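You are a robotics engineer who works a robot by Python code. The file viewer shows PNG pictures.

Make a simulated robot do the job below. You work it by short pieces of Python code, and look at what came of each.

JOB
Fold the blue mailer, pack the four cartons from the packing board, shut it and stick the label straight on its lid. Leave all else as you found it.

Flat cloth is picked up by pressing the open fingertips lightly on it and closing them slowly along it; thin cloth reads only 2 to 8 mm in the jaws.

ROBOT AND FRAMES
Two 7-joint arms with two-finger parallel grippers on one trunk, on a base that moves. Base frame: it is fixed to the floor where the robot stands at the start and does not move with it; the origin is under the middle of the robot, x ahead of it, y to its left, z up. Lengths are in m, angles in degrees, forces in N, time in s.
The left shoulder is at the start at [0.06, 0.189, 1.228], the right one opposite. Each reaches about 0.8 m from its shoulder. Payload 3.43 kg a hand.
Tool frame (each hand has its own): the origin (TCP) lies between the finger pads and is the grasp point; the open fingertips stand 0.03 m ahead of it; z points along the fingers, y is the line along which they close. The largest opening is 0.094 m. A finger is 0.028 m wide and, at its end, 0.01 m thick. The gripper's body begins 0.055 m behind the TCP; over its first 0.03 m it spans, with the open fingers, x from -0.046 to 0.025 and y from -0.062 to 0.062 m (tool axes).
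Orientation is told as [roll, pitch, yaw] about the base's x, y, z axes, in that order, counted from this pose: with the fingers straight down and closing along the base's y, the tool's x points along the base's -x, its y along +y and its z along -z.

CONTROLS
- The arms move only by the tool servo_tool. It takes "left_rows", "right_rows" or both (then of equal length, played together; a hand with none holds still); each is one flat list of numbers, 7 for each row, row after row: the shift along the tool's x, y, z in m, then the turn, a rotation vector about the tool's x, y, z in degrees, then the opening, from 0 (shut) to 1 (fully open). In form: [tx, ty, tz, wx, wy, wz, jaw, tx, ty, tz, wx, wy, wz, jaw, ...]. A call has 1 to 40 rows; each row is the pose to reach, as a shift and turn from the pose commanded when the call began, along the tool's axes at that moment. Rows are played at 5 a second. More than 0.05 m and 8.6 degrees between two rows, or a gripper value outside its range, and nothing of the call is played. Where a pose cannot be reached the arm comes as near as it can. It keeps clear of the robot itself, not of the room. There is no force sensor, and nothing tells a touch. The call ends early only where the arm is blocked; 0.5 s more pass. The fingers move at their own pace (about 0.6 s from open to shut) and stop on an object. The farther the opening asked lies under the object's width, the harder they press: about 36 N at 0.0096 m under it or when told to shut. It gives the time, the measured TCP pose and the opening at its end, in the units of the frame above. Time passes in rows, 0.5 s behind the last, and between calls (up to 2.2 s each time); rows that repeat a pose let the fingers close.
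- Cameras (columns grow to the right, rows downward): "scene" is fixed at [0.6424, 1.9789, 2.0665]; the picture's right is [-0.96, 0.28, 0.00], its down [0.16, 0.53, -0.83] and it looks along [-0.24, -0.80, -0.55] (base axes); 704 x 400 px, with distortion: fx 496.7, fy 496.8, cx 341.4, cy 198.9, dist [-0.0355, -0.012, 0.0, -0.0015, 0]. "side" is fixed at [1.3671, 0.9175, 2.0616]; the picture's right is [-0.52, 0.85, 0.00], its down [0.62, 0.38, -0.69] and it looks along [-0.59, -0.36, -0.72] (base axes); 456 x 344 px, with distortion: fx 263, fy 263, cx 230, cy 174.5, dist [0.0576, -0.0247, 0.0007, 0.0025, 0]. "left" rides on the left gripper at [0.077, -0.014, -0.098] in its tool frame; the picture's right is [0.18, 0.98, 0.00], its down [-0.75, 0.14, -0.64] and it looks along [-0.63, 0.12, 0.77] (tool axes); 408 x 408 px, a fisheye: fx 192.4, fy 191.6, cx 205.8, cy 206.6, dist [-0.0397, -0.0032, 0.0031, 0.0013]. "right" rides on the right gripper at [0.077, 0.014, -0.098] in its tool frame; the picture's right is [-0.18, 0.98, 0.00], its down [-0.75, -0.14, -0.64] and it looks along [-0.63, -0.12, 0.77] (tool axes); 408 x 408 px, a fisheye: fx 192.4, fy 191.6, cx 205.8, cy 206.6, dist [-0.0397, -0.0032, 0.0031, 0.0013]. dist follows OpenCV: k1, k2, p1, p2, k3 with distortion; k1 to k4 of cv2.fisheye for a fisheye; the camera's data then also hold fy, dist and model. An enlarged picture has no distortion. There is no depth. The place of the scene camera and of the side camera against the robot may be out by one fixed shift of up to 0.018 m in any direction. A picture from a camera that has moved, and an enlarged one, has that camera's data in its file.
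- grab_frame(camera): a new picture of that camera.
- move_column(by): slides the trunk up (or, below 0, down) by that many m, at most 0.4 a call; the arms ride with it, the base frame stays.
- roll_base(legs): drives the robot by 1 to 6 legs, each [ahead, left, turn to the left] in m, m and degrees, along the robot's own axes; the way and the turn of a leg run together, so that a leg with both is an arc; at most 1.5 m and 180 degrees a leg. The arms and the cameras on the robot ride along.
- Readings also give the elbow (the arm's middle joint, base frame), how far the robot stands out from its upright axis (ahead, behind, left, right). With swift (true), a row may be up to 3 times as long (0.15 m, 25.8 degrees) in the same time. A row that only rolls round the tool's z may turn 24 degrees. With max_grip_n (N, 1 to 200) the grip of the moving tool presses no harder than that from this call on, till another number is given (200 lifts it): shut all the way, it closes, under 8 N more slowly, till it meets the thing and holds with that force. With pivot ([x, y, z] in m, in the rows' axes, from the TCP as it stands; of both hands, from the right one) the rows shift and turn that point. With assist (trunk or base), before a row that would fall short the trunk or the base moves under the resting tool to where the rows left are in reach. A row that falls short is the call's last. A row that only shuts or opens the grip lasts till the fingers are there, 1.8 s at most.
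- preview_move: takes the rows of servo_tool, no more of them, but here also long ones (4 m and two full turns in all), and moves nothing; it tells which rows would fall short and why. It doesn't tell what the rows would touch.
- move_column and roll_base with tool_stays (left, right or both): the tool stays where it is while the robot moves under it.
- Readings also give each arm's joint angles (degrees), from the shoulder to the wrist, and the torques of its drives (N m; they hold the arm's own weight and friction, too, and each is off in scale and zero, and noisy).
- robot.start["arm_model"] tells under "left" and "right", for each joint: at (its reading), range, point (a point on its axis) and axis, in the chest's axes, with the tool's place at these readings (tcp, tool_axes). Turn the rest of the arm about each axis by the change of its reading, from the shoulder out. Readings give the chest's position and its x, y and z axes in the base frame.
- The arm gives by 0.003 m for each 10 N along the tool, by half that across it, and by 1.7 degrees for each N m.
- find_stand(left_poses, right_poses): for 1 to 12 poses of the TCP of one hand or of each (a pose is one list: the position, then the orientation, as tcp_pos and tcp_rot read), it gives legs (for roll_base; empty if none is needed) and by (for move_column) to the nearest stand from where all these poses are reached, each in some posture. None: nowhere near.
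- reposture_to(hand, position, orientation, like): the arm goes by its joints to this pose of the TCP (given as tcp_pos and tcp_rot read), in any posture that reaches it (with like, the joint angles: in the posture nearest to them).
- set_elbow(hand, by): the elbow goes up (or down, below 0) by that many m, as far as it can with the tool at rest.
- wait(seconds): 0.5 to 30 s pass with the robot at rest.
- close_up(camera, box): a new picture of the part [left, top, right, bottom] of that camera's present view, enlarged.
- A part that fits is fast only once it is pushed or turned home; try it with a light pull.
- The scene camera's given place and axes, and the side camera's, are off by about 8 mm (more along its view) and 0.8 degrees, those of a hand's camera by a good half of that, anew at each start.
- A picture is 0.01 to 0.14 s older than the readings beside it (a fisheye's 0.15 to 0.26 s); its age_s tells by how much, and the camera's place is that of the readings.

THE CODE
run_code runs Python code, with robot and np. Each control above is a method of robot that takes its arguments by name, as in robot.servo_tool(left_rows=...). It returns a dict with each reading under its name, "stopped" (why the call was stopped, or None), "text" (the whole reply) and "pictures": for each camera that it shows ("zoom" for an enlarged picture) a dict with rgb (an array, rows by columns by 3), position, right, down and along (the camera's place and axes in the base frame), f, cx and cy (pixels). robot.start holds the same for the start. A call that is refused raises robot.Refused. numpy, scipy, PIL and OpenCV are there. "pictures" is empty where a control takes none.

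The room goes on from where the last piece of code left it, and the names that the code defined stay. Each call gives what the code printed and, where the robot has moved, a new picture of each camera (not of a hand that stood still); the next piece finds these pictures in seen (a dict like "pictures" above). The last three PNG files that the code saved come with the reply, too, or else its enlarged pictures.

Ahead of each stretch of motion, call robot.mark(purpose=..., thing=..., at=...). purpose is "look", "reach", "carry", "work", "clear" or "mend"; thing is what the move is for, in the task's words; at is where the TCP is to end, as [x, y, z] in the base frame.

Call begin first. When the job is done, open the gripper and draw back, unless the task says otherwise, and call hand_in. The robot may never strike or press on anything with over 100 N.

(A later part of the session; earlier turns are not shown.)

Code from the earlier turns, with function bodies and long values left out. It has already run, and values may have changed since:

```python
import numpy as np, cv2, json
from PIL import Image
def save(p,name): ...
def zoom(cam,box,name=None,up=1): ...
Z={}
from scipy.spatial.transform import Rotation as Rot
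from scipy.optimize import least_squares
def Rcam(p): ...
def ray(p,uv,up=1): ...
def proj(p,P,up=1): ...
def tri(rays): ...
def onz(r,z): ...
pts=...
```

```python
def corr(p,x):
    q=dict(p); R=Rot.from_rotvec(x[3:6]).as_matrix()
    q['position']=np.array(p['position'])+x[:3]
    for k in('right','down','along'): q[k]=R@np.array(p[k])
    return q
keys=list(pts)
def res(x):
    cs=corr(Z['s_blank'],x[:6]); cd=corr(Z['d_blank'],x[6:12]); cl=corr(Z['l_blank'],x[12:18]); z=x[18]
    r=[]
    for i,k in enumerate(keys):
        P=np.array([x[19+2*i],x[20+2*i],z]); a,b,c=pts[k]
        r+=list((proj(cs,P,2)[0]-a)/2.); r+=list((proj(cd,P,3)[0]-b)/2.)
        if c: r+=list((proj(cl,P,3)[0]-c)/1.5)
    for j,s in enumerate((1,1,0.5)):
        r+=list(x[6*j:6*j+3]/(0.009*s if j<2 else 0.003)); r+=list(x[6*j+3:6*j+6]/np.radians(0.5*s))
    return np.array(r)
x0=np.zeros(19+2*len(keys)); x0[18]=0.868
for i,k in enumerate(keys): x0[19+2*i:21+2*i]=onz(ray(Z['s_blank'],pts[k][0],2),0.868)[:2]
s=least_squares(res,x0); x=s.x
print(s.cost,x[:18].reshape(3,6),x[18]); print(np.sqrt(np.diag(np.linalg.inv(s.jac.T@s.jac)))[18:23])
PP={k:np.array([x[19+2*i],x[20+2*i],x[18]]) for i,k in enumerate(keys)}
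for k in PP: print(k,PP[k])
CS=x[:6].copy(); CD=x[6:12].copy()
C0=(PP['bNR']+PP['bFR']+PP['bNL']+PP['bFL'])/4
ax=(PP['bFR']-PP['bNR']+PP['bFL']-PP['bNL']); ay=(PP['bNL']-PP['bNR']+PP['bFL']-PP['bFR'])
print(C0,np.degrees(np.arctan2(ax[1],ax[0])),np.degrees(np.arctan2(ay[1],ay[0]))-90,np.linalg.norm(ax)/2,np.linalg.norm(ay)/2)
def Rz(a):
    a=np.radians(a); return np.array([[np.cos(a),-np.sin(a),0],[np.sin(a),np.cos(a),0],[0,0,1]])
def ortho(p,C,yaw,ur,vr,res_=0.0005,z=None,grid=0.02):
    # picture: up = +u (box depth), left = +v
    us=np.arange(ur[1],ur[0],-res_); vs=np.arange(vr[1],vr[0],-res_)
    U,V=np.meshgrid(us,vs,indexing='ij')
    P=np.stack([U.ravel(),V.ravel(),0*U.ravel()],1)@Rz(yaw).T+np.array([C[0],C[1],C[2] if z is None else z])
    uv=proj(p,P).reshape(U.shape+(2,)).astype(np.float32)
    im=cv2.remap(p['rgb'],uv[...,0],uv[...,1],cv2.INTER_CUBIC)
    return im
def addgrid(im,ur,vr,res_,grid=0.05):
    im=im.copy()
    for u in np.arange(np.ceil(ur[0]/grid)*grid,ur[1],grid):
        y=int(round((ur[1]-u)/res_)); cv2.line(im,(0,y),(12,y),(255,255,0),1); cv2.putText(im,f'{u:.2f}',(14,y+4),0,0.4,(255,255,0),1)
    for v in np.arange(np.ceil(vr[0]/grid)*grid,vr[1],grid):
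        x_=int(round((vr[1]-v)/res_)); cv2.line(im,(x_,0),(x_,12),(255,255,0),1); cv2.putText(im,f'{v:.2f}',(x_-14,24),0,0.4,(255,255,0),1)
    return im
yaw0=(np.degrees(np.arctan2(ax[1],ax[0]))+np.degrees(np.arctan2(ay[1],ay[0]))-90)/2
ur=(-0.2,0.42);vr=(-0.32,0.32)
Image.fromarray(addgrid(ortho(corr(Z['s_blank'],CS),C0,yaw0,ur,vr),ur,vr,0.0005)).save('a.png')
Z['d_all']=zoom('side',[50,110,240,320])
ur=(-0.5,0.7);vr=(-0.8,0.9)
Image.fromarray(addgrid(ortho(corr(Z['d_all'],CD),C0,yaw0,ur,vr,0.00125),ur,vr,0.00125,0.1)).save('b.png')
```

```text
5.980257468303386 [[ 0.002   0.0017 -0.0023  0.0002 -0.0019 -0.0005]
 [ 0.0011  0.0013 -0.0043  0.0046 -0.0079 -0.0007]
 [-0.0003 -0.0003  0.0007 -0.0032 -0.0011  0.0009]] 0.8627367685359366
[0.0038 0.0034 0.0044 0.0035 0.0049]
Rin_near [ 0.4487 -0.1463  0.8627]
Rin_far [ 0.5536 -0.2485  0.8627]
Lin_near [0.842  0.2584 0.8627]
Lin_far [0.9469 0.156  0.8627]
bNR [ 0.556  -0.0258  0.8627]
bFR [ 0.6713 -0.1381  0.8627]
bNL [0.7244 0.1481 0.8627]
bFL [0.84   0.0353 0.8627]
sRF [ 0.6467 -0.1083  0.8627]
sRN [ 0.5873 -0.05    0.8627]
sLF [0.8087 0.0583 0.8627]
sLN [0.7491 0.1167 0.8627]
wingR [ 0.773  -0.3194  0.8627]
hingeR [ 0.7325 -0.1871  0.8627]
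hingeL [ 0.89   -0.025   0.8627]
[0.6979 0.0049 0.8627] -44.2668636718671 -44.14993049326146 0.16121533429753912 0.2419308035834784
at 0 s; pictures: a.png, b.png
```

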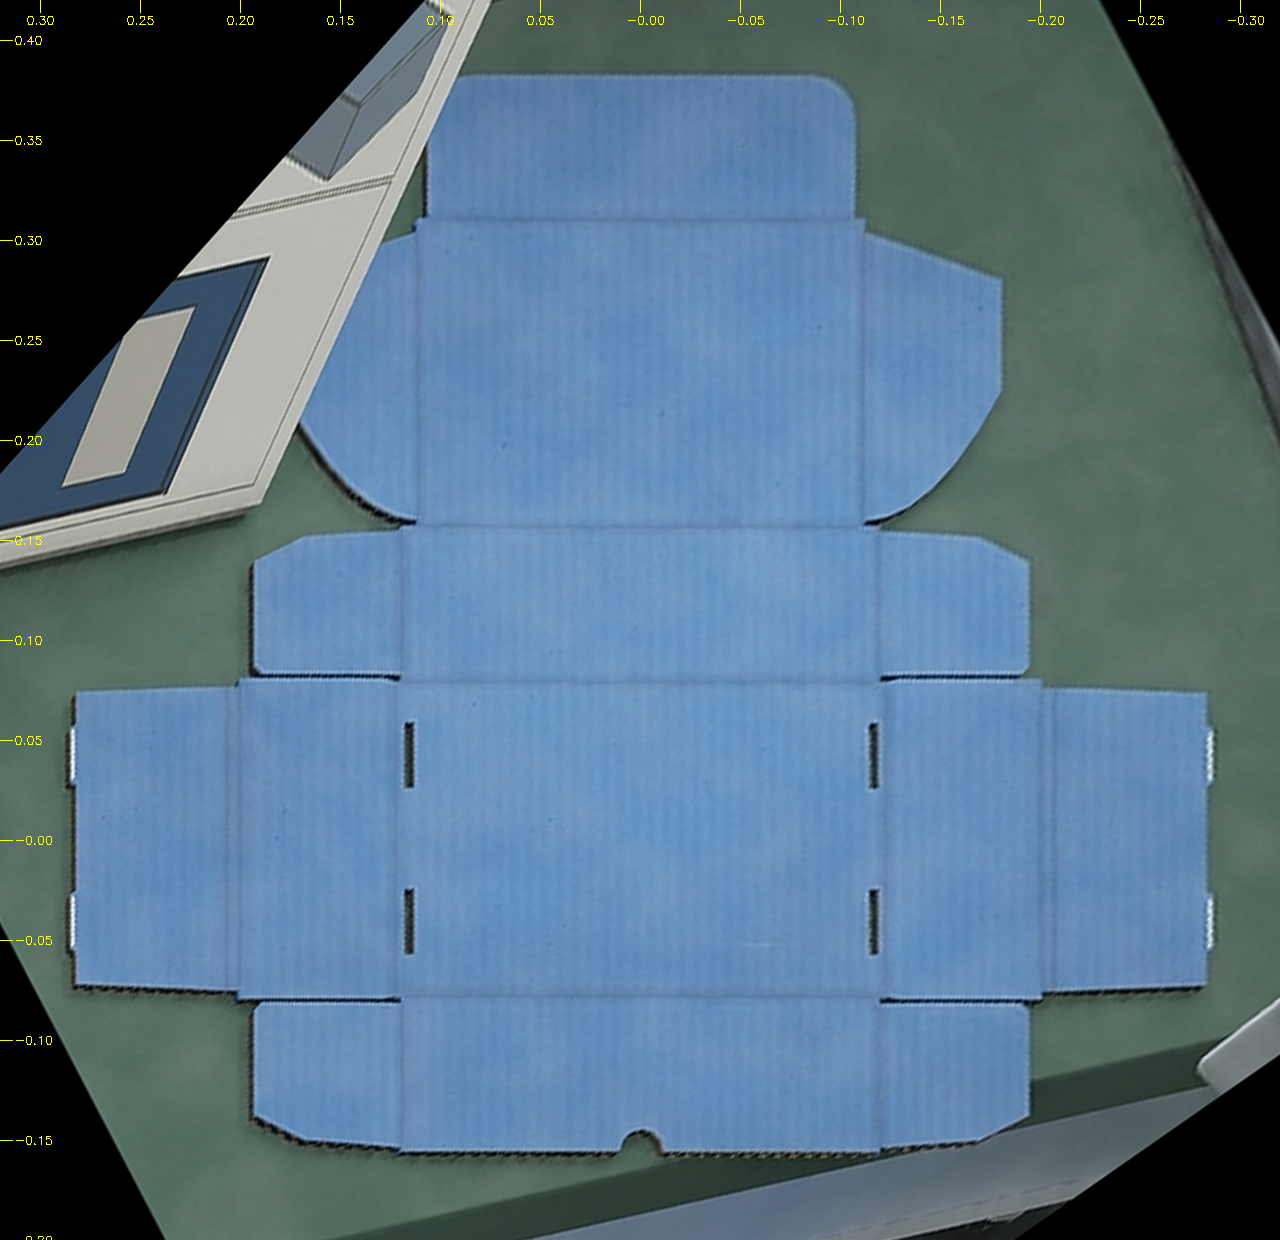

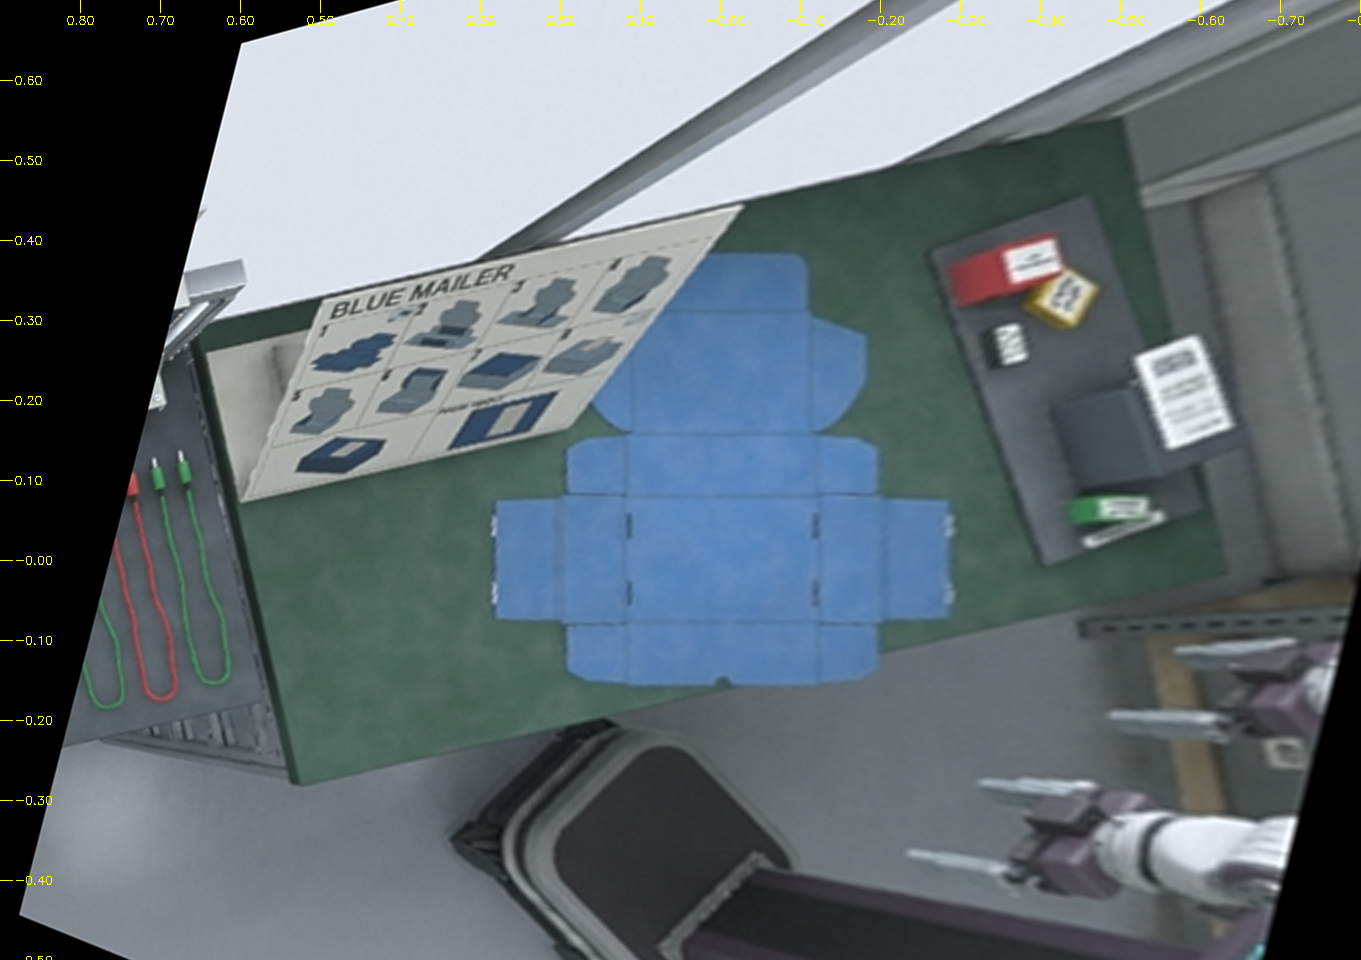

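```python
RB=Rz(yaw0)
def toB(P): return (np.array(P)-C0)@RB
cs=corr(Z['s_board'],CS); cd=corr(Z['d_board'],CD)
ob={'red_t1':((120,410),(135,640)),'red_t2':((218,321),(135,640)),
'red_topFL':((120,410),(166,741)),'red_topFR':((218,321),(135,640)),'red_topNR':((371,336),(279,598)),'red_topNL':((275,428),(312,699)),'red_botNL':((300,577),(357,797)),'red_botFL':((148,562),(216,843)),
'yel_a':((575,335),(445,550)),'yel_b':((410,368),(326,525)),'yel_c':((628,397),(364,640)),'yel_cb':((636,435),(372,665)),
'blk_NL':((572,541),(569,672)),'blk_FL':((428,528),(441,708)),'blk_NR':((620,494),(553,625)),'blk_FR':((472,483),(423,661)),'blk_NLb':((574,586),(581,704)),
'lab_FL':((738,273),(555,419)),'lab_FR':((818,170),(492,317)),'lab_NR':((1162,187),(771,219)),'lab_NL':((1093,291),(838,314)),
'disp_FLb':((853,518),(712,558)),'disp_NLb':((1182,538),(962,463)),'disp_NLt':((1152,330),(922,322)),'disp_FLt':((822,312),(658,415)),
'board_FL':((58,580),(160,893)),'board_FR':((308,288),(16,592)),'grn_NLb':((1281,582),(1078,461)),'grn_FLb':((1200,567),(1005,471))}
OB={}
for k,(a,b) in ob.items():
    P,e=tri([ray(cs,a,2),ray(cd,b,3)]); OB[k]=P; print(f'{k:10s}',P,toB(P),round(e[0],4))
p=zoom('scene',[245,125,295,175],'a.png',2)
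p=zoom('side',[165,100,225,155],'b.png',2)
p=zoom('right',[75,160,165,275],'c.png',2)
```

```text
red_t1     [ 0.7554 -0.4681  0.9287] [ 0.371  -0.2989  0.0659] 0.0186
red_t2     [ 0.7329 -0.5044  0.9198] [ 0.3802 -0.3407  0.0571] 0.0001
red_topFL  [ 0.7643 -0.4487  0.9201] [ 0.3638 -0.2788  0.0574] 0.0
red_topFR  [ 0.7329 -0.5044  0.9198] [ 0.3802 -0.3407  0.0571] 0.0001
red_topNR  [ 0.6878 -0.4789  0.9195] [ 0.3301 -0.3539  0.0568] 0.0008
red_topNL  [ 0.7196 -0.4238  0.9188] [ 0.3144 -0.2922  0.056 ] 0.0006
red_botNL  [ 0.7199 -0.4245  0.8679] [ 0.3151 -0.2925  0.0052] 0.0001
red_botFL  [ 0.7646 -0.4496  0.8676] [ 0.3647 -0.2793  0.0049] 0.0004
yel_a      [ 0.6292 -0.4565  0.9171] [ 0.2724 -0.3786  0.0544] 0.0058
yel_b      [ 0.6698 -0.4672  0.9273] [ 0.309  -0.358   0.0646] 0.0147
yel_c      [ 0.6217 -0.5502  0.8381] [ 0.3325 -0.451  -0.0246] 0.0176
yel_cb     [ 0.6211 -0.5539  0.8224] [ 0.3346 -0.4541 -0.0403] 0.0177
blk_NL     [ 0.6375 -0.3941  0.8827] [ 0.2349 -0.3282  0.02  ] 0.0003
blk_FL     [ 0.6788 -0.4178  0.8831] [ 0.2811 -0.3163  0.0204] 0.0011
blk_NR     [ 0.6211 -0.4209  0.8828] [ 0.2418 -0.3588  0.02  ] 0.0009
blk_FR     [ 0.6638 -0.4448  0.8831] [ 0.2891 -0.3461  0.0204] 0.0009
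blk_NLb    [ 0.6391 -0.3921  0.8684] [ 0.2347 -0.3256  0.0057] 0.0003
lab_FL     [ 0.5747 -0.4446  0.9417] [ 0.2251 -0.4081  0.0789] 0.0004
lab_FR     [ 0.5432 -0.5146  0.9415] [ 0.2513 -0.4803  0.0788] 0.0002
lab_NR     [ 0.4401 -0.4673  0.9426] [ 0.1444 -0.5182  0.0799] 0.0005
lab_NL     [ 0.4705 -0.3994  0.9419] [ 0.1188 -0.4484  0.0791] 0.0004
disp_FLb   [ 0.5517 -0.4131  0.8687] [ 0.1866 -0.4016  0.0059] 0.0002
disp_NLb   [ 0.4544 -0.3735  0.8665] [ 0.0893 -0.441   0.0037] 0.0006
disp_NLt   [ 0.4564 -0.368   0.9413] [ 0.0869 -0.4357  0.0785] 0.0004
disp_FLt   [ 0.5519 -0.4134  0.9403] [ 0.187  -0.4016  0.0775] 0.0002
board_FL   [ 0.7922 -0.4481  0.8659] [ 0.3834 -0.259   0.0031] 0.0001
board_FR   [ 0.7078 -0.6359  0.8663] [ 0.4539 -0.4525  0.0036] 0.0009
grn_NLb    [ 0.4292 -0.3335  0.8672] [ 0.0433 -0.43    0.0044] 0.0007
grn_FLb    [ 0.4511 -0.3525  0.8675] [ 0.0722 -0.4283  0.0048] 0.0006
at 0 s; pictures: a.png, b.png, c.png
```

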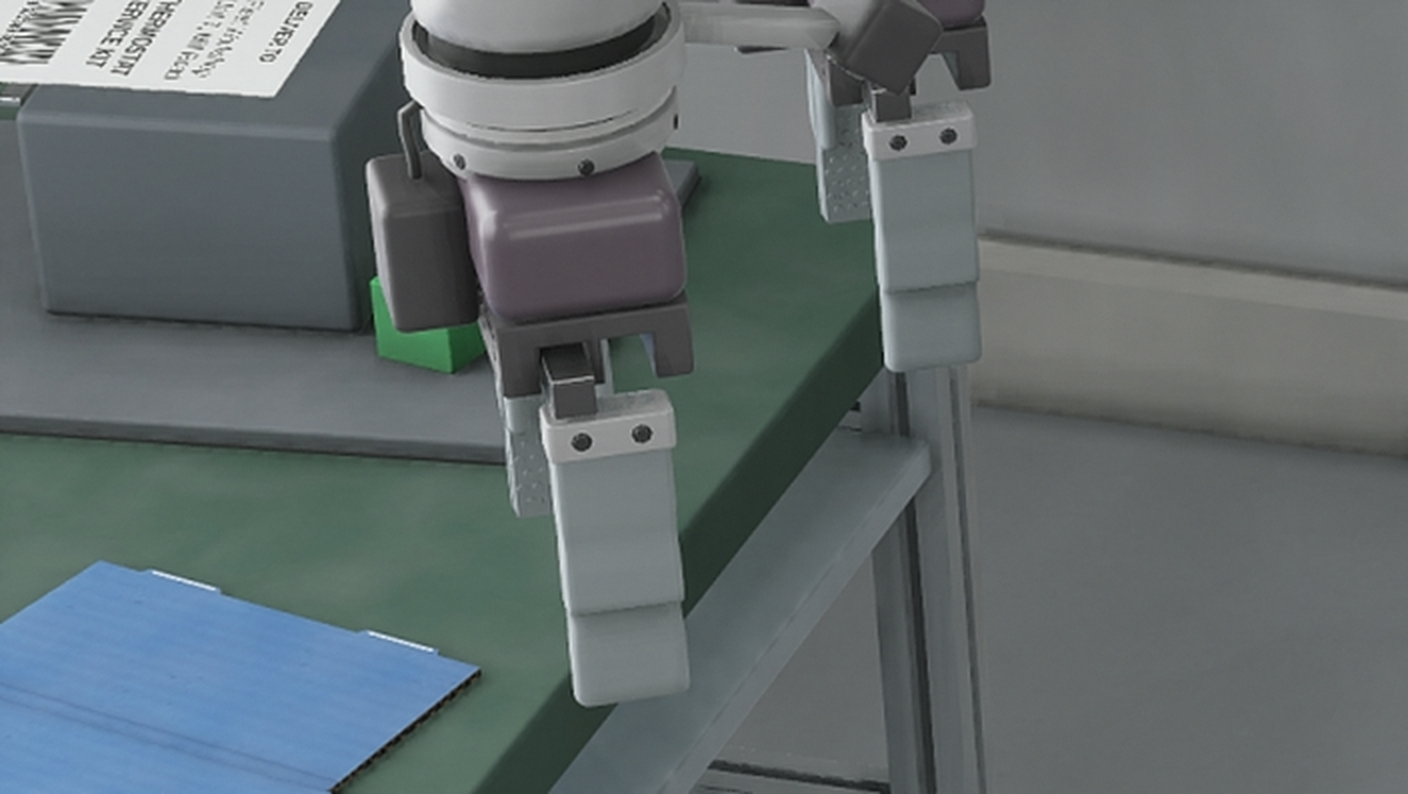

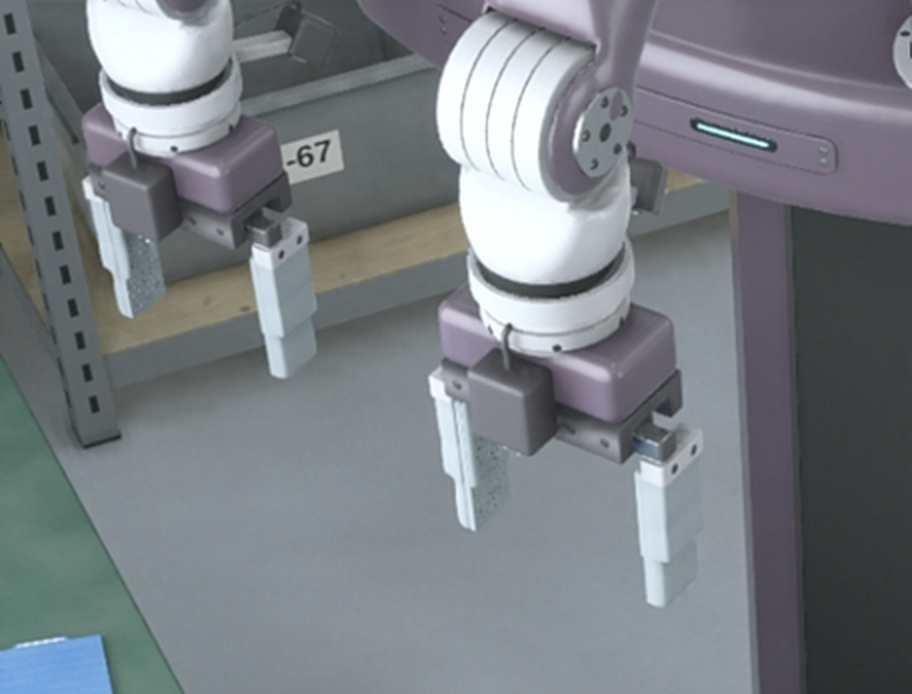

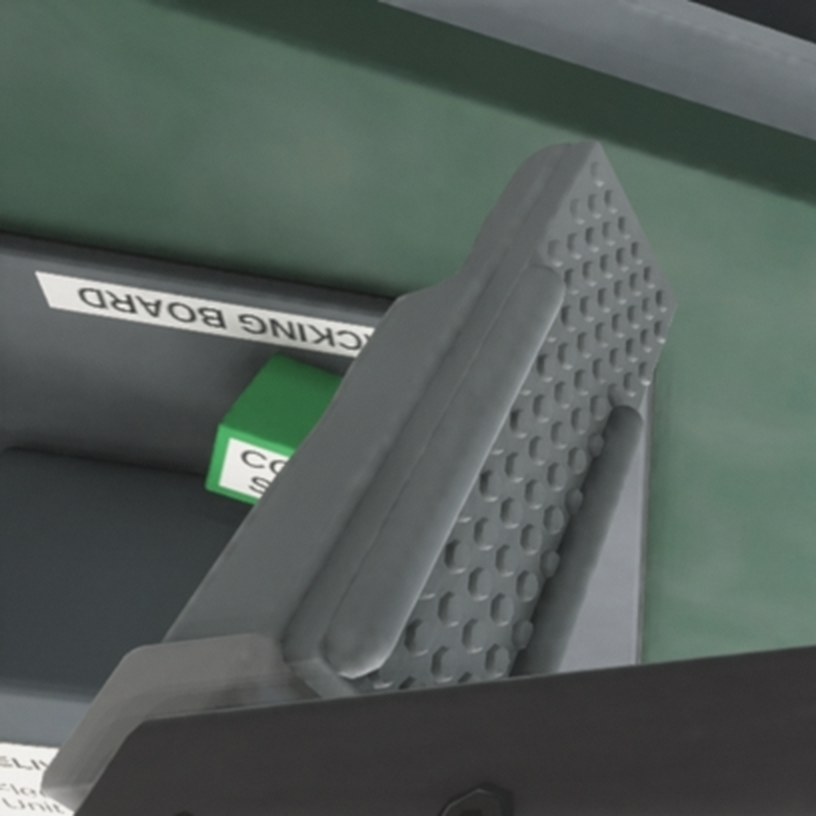

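```python
Z['s_base']=zoom('scene',[270,225,420,340],'a.png',2)
Z['s_ib']=zoom('scene',[15,135,235,300],'b.png',2)
Z['d_ib']=zoom('side',[65,180,240,325],'c.png',3)
```

```text
at 0 s; pictures: a.png, b.png, c.png
```

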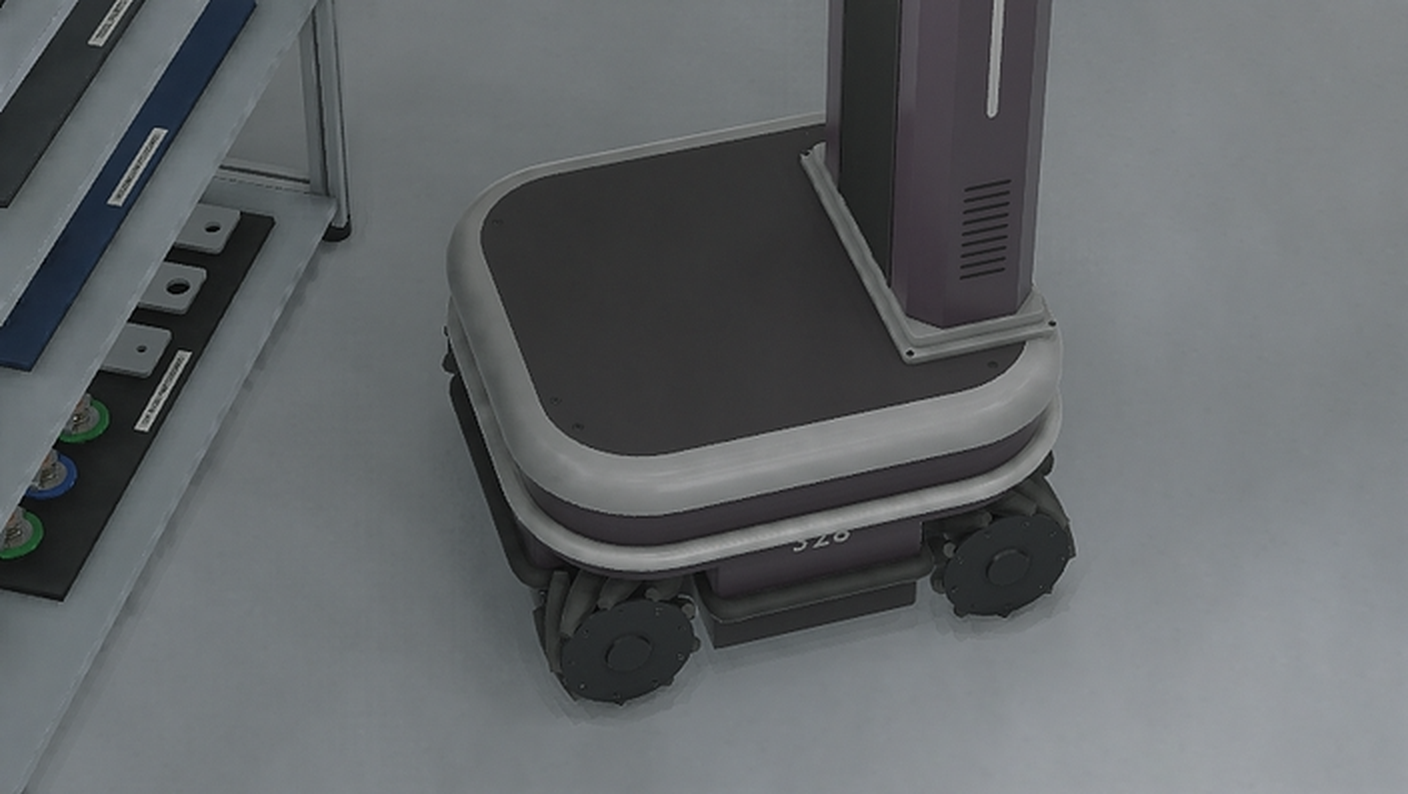

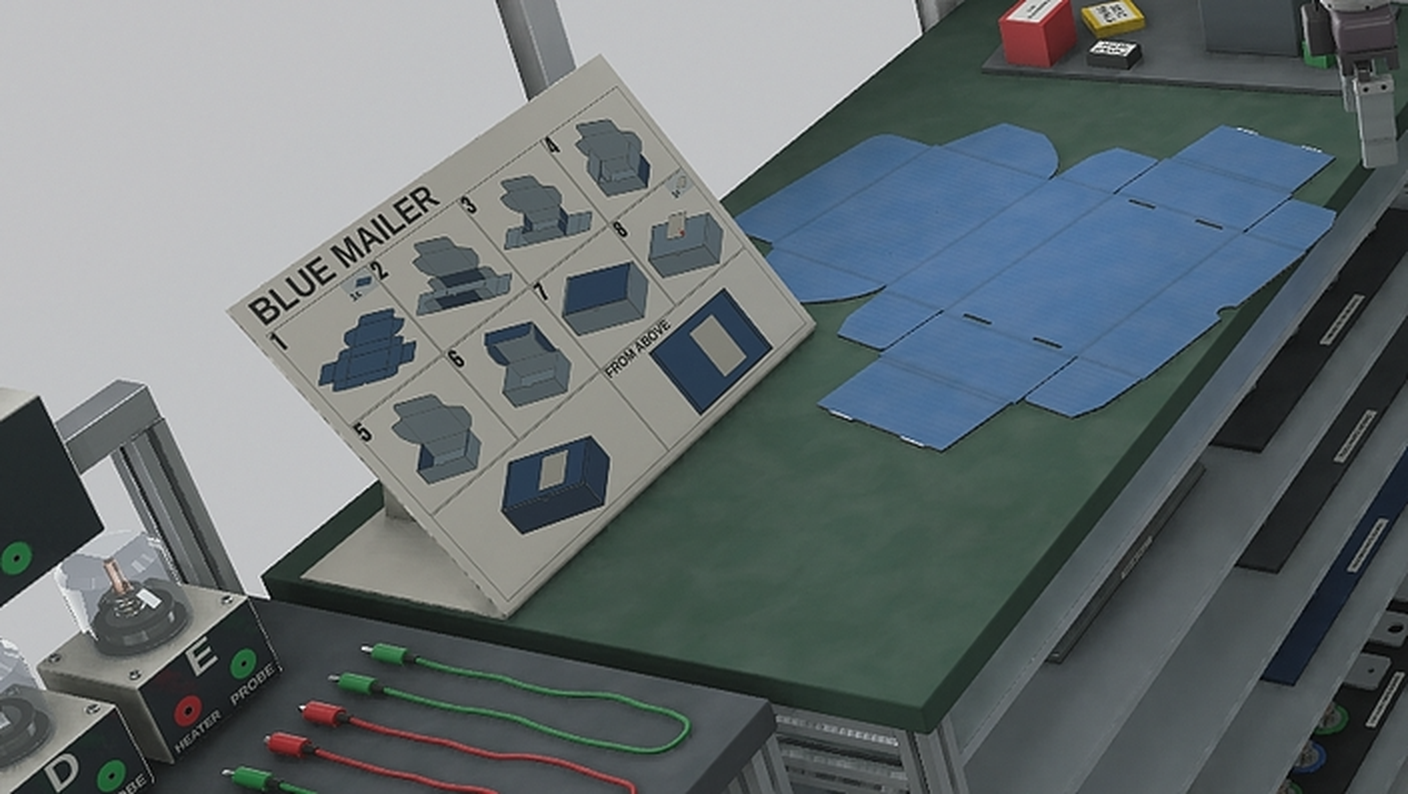

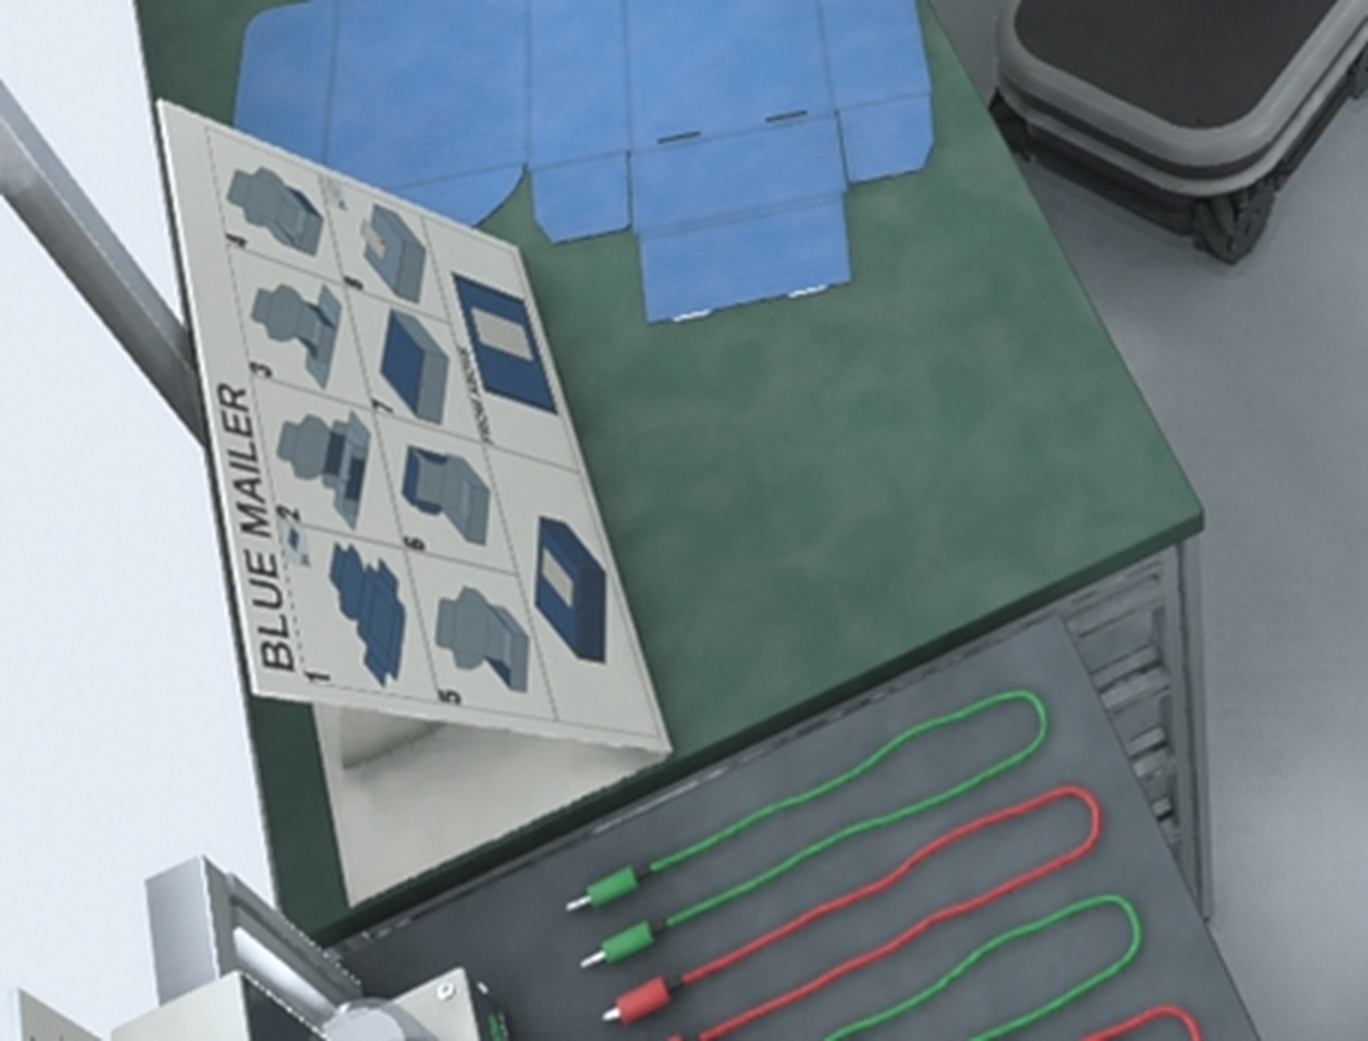

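```python
cs=corr(Z['s_ib'],CS); cd=corr(Z['d_ib'],CD)
for k,(a,b) in {'ib_TR':((602,55),(160,100)),'ib_TL':((232,309),(253,693)),'ib_BL':((505,612),(668,750)),'ib_BR':((814,322),(516,245)),'benchNL':((925,710),(1203,513))}.items():
    P,e=tri([ray(cs,a,2),ray(cd,b,3)]); OB[k]=P; print(f'{k:10s}',P,toB(P),round(e[0],4))
OB['benchNR']=onz(ray(corr(Z['d_board'],CD),(1204,162),3),0.86); print(OB['benchNR'],toB(OB['benchNR']))
e=OB['benchNL']-OB['benchNR']; nb=np.array([e[1],-e[0],0]); nb/=np.linalg.norm(nb); print('bench normal',np.degrees(np.arctan2(nb[1],nb[0])),'dist',nb@OB['benchNL'])
cb=corr(Z['s_base'],CS)
for n,uv,z in(('leg',(338,238),0),('wheelF',(622,703),0),('wheelB',(1000,615),0),('bump',(520,570),0.1),('bump2',(455,390),0.1)):
    P=onz(ray(cb,uv,2),z); print(n,P,nb@P)
AM=robot.start['arm_model']
def fk(h,q,full=False):
    m=AM[h]; R=np.eye(3); t=np.zeros(3); pts_=[];axs=[]
    for i in range(7):
        a=np.array(m['axis'][i]); a=a/np.linalg.norm(a); p=np.array(m['point'][i])
        pts_.append(R@p+t); axs.append(R@a)
        Ri=Rot.from_rotvec(a*np.radians(q[i]-m['at'][i])).as_matrix()
        t=t+R@(p-Ri@p); R=R@Ri
    T=R@np.array(m['tcp'])+t; Rt=R@np.array(m['tool_axes']).T
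    return (T,Rt,np.array(pts_),np.array(axs)) if full else (T,Rt)
R0=np.diag([-1.,1,-1])
def rpy2R(r): return Rot.from_euler('xyz',r,degrees=True).as_matrix()@R0
def R2rpy(R): return Rot.from_matrix(R@R0.T).as_euler('xyz',degrees=True)
print(fk('left',robot.start['left_joint angles']), rpy2R(robot.start['left_tcp_rot']))
def ik(h,P,R,q0,chest,heading,w=0.002):
    Rc=Rz(heading); Pl=Rc.T@(np.array(P)-chest); Rl=Rc.T@R
    rg=np.array(AM[h]['range']); q0=np.clip(np.array(q0,float),rg[:,0]+2.1,rg[:,1]-2.1)
    def f(q):
        T,Rt=fk(h,q); return np.concatenate([(T-Pl)*100,Rot.from_matrix(Rt@Rl.T).as_rotvec()*20,w*(q-q0)])
    s=least_squares(f,q0,bounds=(rg[:,0]+2,rg[:,1]-2),max_nfev=60)
    r=f(s.x); return s.x,np.linalg.norm(r[:3])/100,np.degrees(np.linalg.norm(r[3:6])/20)
print(robot.preview_move(left_rows=[0,0,0.05,0,0,0,1]))
```

```text
ib_TR      [ 1.0773 -0.0533  1.1208] [0.3125 0.2228 0.2581] 0.0004
ib_TL      [1.2957 0.3024 1.1207] [0.2211 0.6301 0.2579] 0.0018
ib_BL      [1.1686 0.3841 0.8687] [0.073 0.6   0.006] 0.0002
ib_BR      [0.9514 0.0301 0.8701] [0.1641 0.1948 0.0074] 0.0006
benchNL    [0.8601 0.5767 0.8569] [-0.2825  0.523  -0.0058] 0.0001
[ 0.2425 -0.4376  0.86  ] [-0.0179 -0.6347 -0.0027]
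bench normal -31.335752185290357 dist 0.4347213646522738
leg [ 0.2622 -0.4296  0.    ] 0.44735528151640785
wheelF [0.1623 0.1852 0.    ] 0.04227831850696663
wheelB [-0.1566  0.1834  0.    ] -0.22912143323839196
bump [0.2254 0.1187 0.1   ] 0.13079141172159828
bump2 [ 0.2269 -0.0946  0.1   ] 0.24300316174786646
(array([ 0.4442,  0.1787, -0.1312]), array([[-1.    ,  0.    ,  0.0015],
       [ 0.    ,  1.    ,  0.0001],
       [-0.0015,  0.0001, -1.    ]])) [[-1.      0.     -0.0017]
 [ 0.      1.      0.0017]
 [ 0.0017  0.0017 -1.    ]]
{'stopped': None, 'text': 'every row is in reach', 'every row is in reach': '', 'pictures': {}}
at 0 s; pictures: scene, side
```

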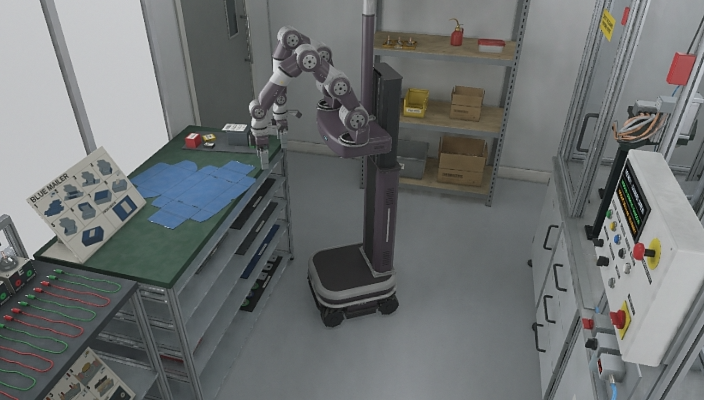

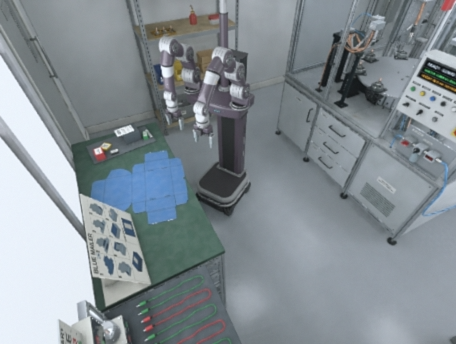

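```python
from scipy.spatial.transform import Slerp
from scipy.interpolate import CubicSpline, PchipInterpolator
LAST=dict(robot.start)
def meas(h,r=None):
    r=r or LAST; return np.array(r[h+'_tcp_pos']),rpy2R(r[h+'_tcp_rot'])
CMD={h:[*meas(h),1.0] for h in('left','right')}
def sync(h): CMD[h][0],CMD[h][1]=meas(h)
BOX={'C':C0.copy(),'yaw':yaw0}
def W(p): return BOX['C']+Rz(BOX['yaw'])@np.array(p,float)
def WR(R): return Rz(BOX['yaw'])@R
def Bx(P): return Rz(BOX['yaw']).T@(np.array(P)-BOX['C'])
def Rx(a): return Rot.from_euler('x',a,degrees=True).as_matrix()
def Ry(a): return Rot.from_euler('y',a,degrees=True).as_matrix()
def ori(yaw=0,pitch=0,roll=0,spin=0):
    # box frame; pitch>0: fingers lean to point along the yawed +u ; roll>0: they point to the yawed +v
    return Rz(yaw)@Ry(-pitch)@Rx(roll)@R0@Rz(spin)
def pose(p,R,off=(0,0,0.03),jaw=0):
    # tool point off (tool axes) at box point p
    Rw=WR(R); return (W(p)-Rw@np.array(off,float),Rw,jaw)
def ang(Ra,Rb): return np.degrees(np.linalg.norm(Rot.from_matrix(Ra.T@Rb).as_rotvec()))
def seg(a,b,n=None,v=0.03,w=7.5):
    if n is None: n=max(1,int(np.ceil(max(np.linalg.norm(b[0]-a[0])/v,ang(a[1],b[1])/w))))
    sl=Slerp([0,1],Rot.from_matrix([a[1],b[1]]))
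    return [(a[0]+(b[0]-a[0])*t,sl(t).as_matrix(),a[2]+(b[2]-a[2])*t) for t in np.arange(1,n+1)/n]
def spline(keys,n=None,v=0.03,w=7.0):
    # smooth path through key poses, keys[0] is the start
    d=[max(np.linalg.norm(b[0]-a[0])/v,ang(a[1],b[1])/w,0.3) for a,b in zip(keys[:-1],keys[1:])]
    t=np.concatenate([[0],np.cumsum(d)])
    if n is None: n=max(1,int(np.ceil(t[-1]*1.05)))
    f=PchipInterpolator(t,np.array([np.append(k[0],k[2]) for k in keys])); sl=Slerp(t,Rot.from_matrix([k[1] for k in keys]))
    ts=np.minimum(t[-1]*np.arange(1,n+1)/n,t[-1])
    return [(f(s)[:3],sl(s).as_matrix(),float(np.clip(f(s)[3],0,1))) for s in ts]
def cur(h): return tuple(CMD[h])
def rows(h,path,start=None):
    P0,R0_,_=start or CMD[h]; out=[]
    for P,R,j in path:
        out+=list(R0_.T@(P-P0))+list(np.degrees(Rot.from_matrix(R0_.T@R).as_rotvec()))+[float(np.clip(j,0,1))]
    return [round(float(x),5) for x in out]
def report(r):
    for h in('left','right'):
        P,R=meas(h,r); dP=Rz(BOX['yaw']).T@(P-CMD[h][0])
        print(h,'tip(B)',Bx(P+R[:,2]*0.03),'err mm',np.round(dP*1000,1),'deg',round(ang(R,CMD[h][1]),1),'gap',r[h+'_finger_gap'],'q',r[h+'_joint angles'],'tq',r[h+'_joint torques'])
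    print('t',r['time'],'stopped',r['stopped'],'chest',r['chest position'],r['robot x, y, heading'])
def go(left=None,right=None,quiet=False,**kw):
    global LAST
    n=max(len(left or []),len(right or []))
    pa={h:(list(p)+[p[-1]]*(n-len(p))) for h,p in(('left',left),('right',right)) if p}
    for i in range(0,n,40):
        r=robot.servo_tool(**{h+'_rows':rows(h,p[i:i+40]) for h,p in pa.items()},**kw); LAST=r
        for h,p in pa.items(): CMD[h]=list(p[i:i+40][-1])
        if r['stopped']:
            print('STOPPED',r['stopped']); print(r['text']); break
    if not quiet: report(r)
    return r
def prev(left=None,right=None):
    n=max(len(left or []),len(right or []))
    pa={h:(list(p)+[p[-1]]*(n-len(p))) for h,p in(('left',left),('right',right)) if p}
    k=int(np.ceil(n/40))
    return robot.preview_move(**{h+'_rows':rows(h,p[::-1][::k][::-1]) for h,p in pa.items()})['text']
HB=np.degrees(np.arctan2(nb[1],nb[0])); lb=np.array([-nb[1],nb[0],0]); EDGE=nb@OB['benchNL']
stand=nb*(EDGE-0.285)+lb*0.36; print(stand,HB)
def virt(path): return [(Rz(HB).T@(P-stand),Rz(HB).T@R,j) for P,R,j in path]
HU=0.0785; HW=0.078
def front_pose(th,beta,v,s,jaw=0):
    a=np.radians(th); b=np.radians(beta)
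    d=np.array([-np.cos(a),0,np.sin(a)]); n=np.array([-np.sin(a),0,-np.cos(a)])  # along the wall, outer normal
    H=np.array([-HU,v,-0.0015]); R=ori(0,beta)
    if th<90-beta: return pose(H+d*HW+n*0.0015,R,(-0.014,0,0.03-s),jaw)
    return pose(H+d*(HW-s)+n*0.0015,R,(-0.014,0,0.03),jaw)
hold=pose((0.01,0.04,0),ori(),jaw=0.8)
for beta in(25,35,45):
    ks=[front_pose(th,beta,-0.10,0.014) for th in(-8,0,30,60,90,120)]
    print(beta,prev(left=virt([hold]*6),right=virt(ks)))
```

```text
[0.3151 0.2296 0.    ] -31.335752185290357
25 right hand would fall short: row 1, 2, 3 (row 1: joint 3, 7 at its end (1 is at the shoulder); short by 0.044 m and 7.0 degrees; another posture of the arm reaches the last pose; with assist the robot looks for a place from which the rows are in reach)
35 right hand would fall short: row 1, 2, 3, 4 (row 1: the arm would meet the robot's body; short by 0.074 m and 14.0 degrees; another posture of the arm reaches the last pose; with assist the robot looks for a place from which the rows are in reach)
45 right hand would fall short: row 1, 2, 3, 4, 5, 6 (row 1: the arm would meet the robot's body; short by 0.095 m and 23.0 degrees; another posture of the arm reaches the last pose; with assist the robot looks for a place from which the rows are in reach)
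at 0 s; pictures: scene, side
```

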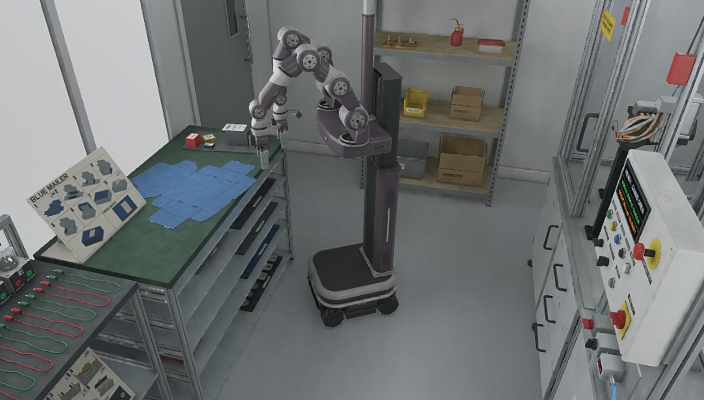

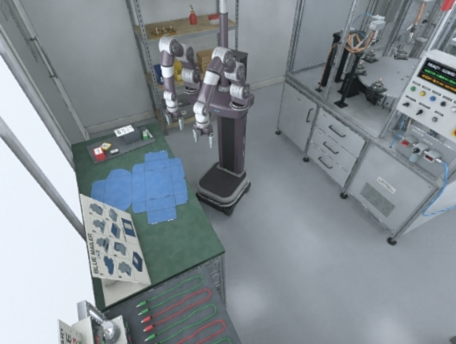

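```python
def ikchain(h,path,chest,heading,q0):
    out=[];q=np.array(q0,float)
    for P,R,j in path:
        q,ep,er=ik(h,P,R,q,chest,heading); out.append((q,ep,er))
    return out
for d in(0.30,0.33,0.36):
  for L in (0.36,0.32):
    stand=nb*(EDGE-d)+lb*L
    for beta in(12,22,32):
        ks=[front_pose(th,beta,-0.10,0.016) for th in(-8,0,30,60,90,120)]
        print(d,L,beta,prev(left=virt([hold]*6),right=virt(ks))[:130])
# reach of a nearly upright right hand at table height
for tilt in(0,10,20,30):
    for xx in np.arange(0.58,0.80,0.01):
        P=np.array([xx,-0.12,0.861]); R=ori(0,tilt); P=P-R@np.array([0,0,0.03])
        q,ep,er=ik('right',P,R,[5,60,20,40,0,40,0],np.array([0,0,1.227]),0)
        if ep>0.001 or er>0.5: print(tilt,xx,q); break
```

```text
0.3 0.36 12 every row is in reach
0.3 0.36 22 right hand would fall short: row 1, 2 (row 1: joint 3, 7 at its end (1 is at the shoulder); short by 0.024 m and 3.0 degrees; anot
0.3 0.36 32 right hand would fall short: row 1, 2, 3, 4 (row 1: joint 3, 7 at its end (1 is at the shoulder); short by 0.057 m and 11.0 degree
0.3 0.32 12 every row is in reach
0.3 0.32 22 right hand would fall short: row 1, 2 (row 1: the arm would meet the robot's body; short by 0.02 m and 2.0 degrees; another postur
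0.3 0.32 32 right hand would fall short: row 1, 2, 3, 4 (row 1: the arm would meet the robot's body; short by 0.061 m and 10.0 degrees; anothe
0.33 0.36 12 every row is in reach
0.33 0.36 22 every row is in reach
0.33 0.36 32 right hand would fall short: row 1 (row 1: the arm would meet the other arm; short by 0.017 m and 3.0 degrees; another posture of 
0.33 0.32 12 every row is in reach
0.33 0.32 22 every row is in reach
0.33 0.32 32 right hand would fall short: row 1, 2, 3 (row 1: the arm would meet the robot's body; short by 0.021 m and 3.0 degrees; another po
0.36 0.36 12 every row is in reach
0.36 0.36 22 every row is in reach
0.36 0.36 32 every row is in reach
0.36 0.32 12 every row is in reach
0.36 0.32 22 every row is in reach
0.36 0.32 32 every row is in reach
0 0.62 [ -6.993   89.9785 -11.9238  48.0348   0.0123  53.       6.9886]
10 0.68 [ -6.7585  98.8215 -12.1417  29.0936  -1.4365  53.       7.4978]
20 0.7200000000000001 [ -6.7463 104.205  -12.1974  19.6466  -3.0727  47.2706   8.3817]
30 0.7500000000000001 [ -6.8216 105.9294 -12.1706  19.6351  -5.6768  36.0544  10.4601]
at 0 s; pictures: scene, side
```

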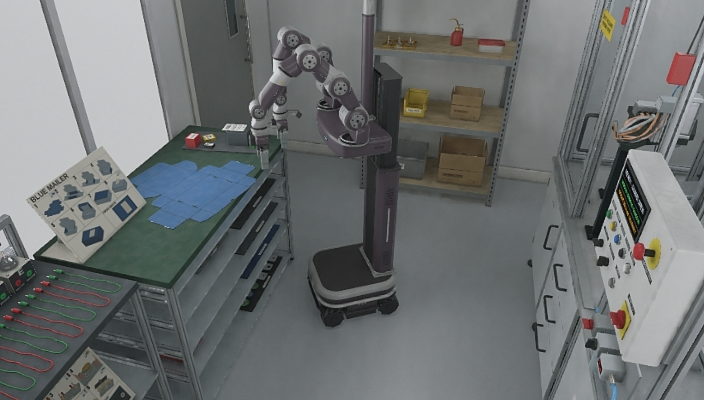

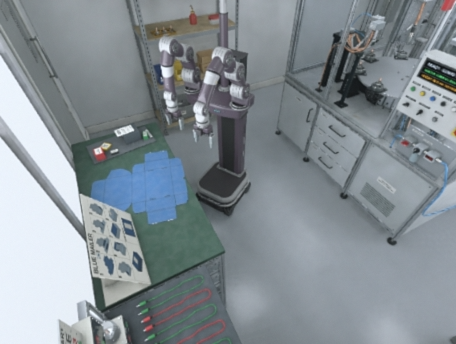

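```python
stand=nb*(EDGE-0.315)+lb*0.35
def legto(xy,hd):
    x,y,h=LAST['robot x, y, heading']; th=hd-h
    d=Rz(h+th/2).T@np.array([xy[0]-x,xy[1]-y,0]); t=np.radians(th)/2
    k=np.sin(t)/t if abs(t)>1e-6 else 1
    return [round(float(d[0]/k),4),round(float(d[1]/k),4),round(float(th),2)]
leg=legto(stand,HB); print(leg)
robot.mark(purpose='reach',thing='blue mailer',at=[float(x) for x in stand+Rz(HB)@meas('left')[0]])
r=robot.roll_base(legs=[leg]); LAST=r; print(r['text'])
sync('left');sync('right')
```

```text
[0.2127, 0.3058, -31.54]
time: 2.8
left_tcp_pos: [0.763, 0.1482, 1.0943]
left_tcp_rot: [0.0, 0.2, -32.0]
left_finger_gap: 0.0937
left_joint angles: [-1.5, 25.8, 7.4, 106.5, 0.0, 40.4, 1.5]
left_joint torques: [0.45, -11.73, -6.94, -3.06, 0.15, -0.01, -0.28]
left_elbow: [0.5941, 0.2601, 1.487]
right_tcp_pos: [0.462, -0.0703, 0.9959]
right_tcp_rot: [-0.1, 0.2, -31.9]
right_finger_gap: 0.0939
right_joint angles: [-5.4, 15.6, 30.2, 127.2, 0.0, 7.0, 5.4]
right_joint torques: [0.02, -8.99, -6.11, -0.7, -0.14, -0.03, 0.07]
right_elbow: [0.4008, -0.0423, 1.4657]
trunk travel left (down, up): [-0.8, 0.19]
robot x, y, heading: [0.2877, 0.2308, -32.0]
stands out: [0.495, 0.265, 0.258, 0.26]
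chest position: [0.2906, 0.2318, 1.2278]
chest axes: [[0.8483, -0.5294, -0.002], [0.5294, 0.8483, -0.0006], [0.002, -0.0006, 1.0]]
at 3 s; pictures: scene, right, left, side
```

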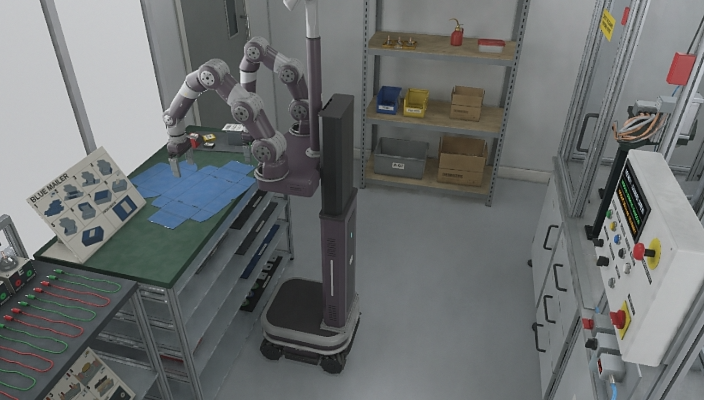

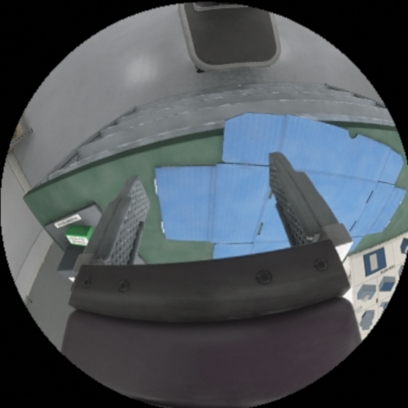

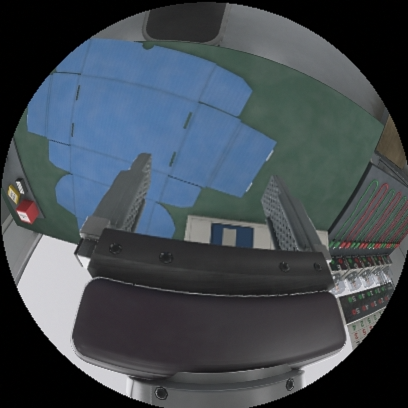

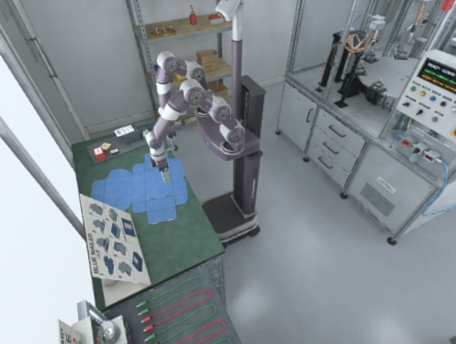

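```python
def Tm(R=np.eye(3),t=(0,0,0)):
    T=np.eye(4);T[:3,:3]=R;T[:3,3]=t;return T
def hinge(p,axis,a):
    R=Rot.from_rotvec(np.array(axis,float)*np.radians(a)).as_matrix(); p=np.array(p,float); return Tm(R,p-R@p)
ANG=dict(F=0,B=0,Lid=0,Tk=0,eFL=0,eFR=0,eBL=0,eBR=0,wL=0,wR=0,sL=0,sR=0,r1L=0,r2L=0,r1R=0,r2R=0)
HZ=-0.0015
def panels(A):
    P={}
    def add(n,T,poly): 
        q=np.array([[a,b,0,1] for a,b in poly]); P[n]=((q@T.T)[:,:3],T)
    I=np.eye(4)
    add('base',I,[(-HU,-.1225),(HU,-.1225),(HU,.1225),(-HU,.1225)])
    TF=hinge((-HU,0,HZ),(0,1,0),A['F']); add('F',TF,[(-HU,-.12),(-.156,-.12),(-.156,.12),(-HU,.12)])
    TB=hinge((HU,0,HZ),(0,-1,0),A['B']); add('B',TB,[(HU,-.12),(.157,-.12),(.157,.12),(HU,.12)])
    TL=TB@hinge((.157,0,HZ),(0,-1,0),A['Lid']); add('Lid',TL,[(.157,-.112),(.310,-.112),(.310,.112),(.157,.112)])
    TT=TL@hinge((.310,0,HZ),(0,-1,0),A['Tk']); add('Tk',TT,[(.310,-.107),(.363,-.107),(.377,-.101),(.383,-.087),(.383,.087),(.377,.101),(.363,.107),(.310,.107)])
    for s,n in((1,'L'),(-1,'R')):
        ear=[(.082,.12),(.082,.194),(.139,.194),(.152,.168),(.154,.12)]
        add('eF'+n,TF@hinge((0,s*.12,HZ),(s,0,0),A['eF'+n]),[(-a,s*b) for a,b in ear])
        add('eB'+n,TB@hinge((0,s*.12,HZ),(s,0,0),A['eB'+n]),[(a,s*b) for a,b in ear])
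        add('w'+n,TL@hinge((0,s*.112,HZ),(s,0,0),A['w'+n]),[(a,s*b) for a,b in[(.159,.112),(.162,.128),(.175,.147),(.197,.165),(.225,.181),(.280,.181),(.304,.112)]])
        TS=hinge((0,s*.1225,HZ),(s,0,0),A['s'+n]); add('s'+n,TS,[(-.080,s*.1225),(-.080,s*.2005),(.080,s*.2005),(.080,s*.1225)])
        T1=TS@hinge((0,s*.2005,HZ),(s,0,0),A['r1'+n]); add('r'+n,T1,[(-.076,s*.2005),(-.076,s*.207),(.076,s*.207),(.076,s*.2005)])
        T2=T1@hinge((0,s*.207,HZ),(s,0,0),A['r2'+n]); add('i'+n,T2,[(a,s*b) for a,b in[(-.076,.207),(-.073,.283),(-.056,.283),(-.055,.287),(-.029,.287),(-.028,.283),(.028,.283),(.029,.287),(.055,.287),(.056,.283),(.073,.283),(.076,.207)]])
        for t in(1,-1): add(f'slot{n}{t}',I,[(t*.026,s*.1135),(t*.058,s*.1135),(t*.058,s*.1185),(t*.026,s*.1185)])
    return P
CORR={'scene':CS,'side':CD}
HC={'left':np.zeros(6),'right':np.zeros(6)}   # hand camera corrections, camera axes
def fixcam(p,cam):
    if cam in CORR: return corr(p,CORR[cam])
    Rc=Rcam(p).T; x=HC[cam]; return corr(p,np.concatenate([Rc@x[:3],Rc@x[3:]]))
def overlay(p,cam,name,up=3,A=None,col=(255,255,0),only=None,extra=()):
    q=fixcam(p,cam); im=cv2.resize(p['rgb'],None,fx=up,fy=up,interpolation=cv2.INTER_CUBIC)
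    polys=[np.array([W(x) for x in poly]) for n,(poly,T) in panels(A or ANG).items() if only is None or n in only]+list(extra)
    for Pw in polys:
        Pw=np.vstack([Pw,Pw[:1]]); D=np.vstack([np.linspace(a,b,10) for a,b in zip(Pw[:-1],Pw[1:])])
        c=(D-q['position'])@q['along']
        if not q.get('model')=='fisheye' and (c<0.01).any(): continue
        uv=proj(q,D,up); cv2.polylines(im,[np.round(np.clip(uv,-1e5,1e5)*8).astype(np.int32)],False,col,1,cv2.LINE_AA,3)
    Image.fromarray(im).save(name)
PL0=seen['left'];PR0=seen['right']
overlay(PL0,'left','a.png'); overlay(PR0,'right','b.png')
```

```text
at 3 s; pictures: a.png, b.png
```

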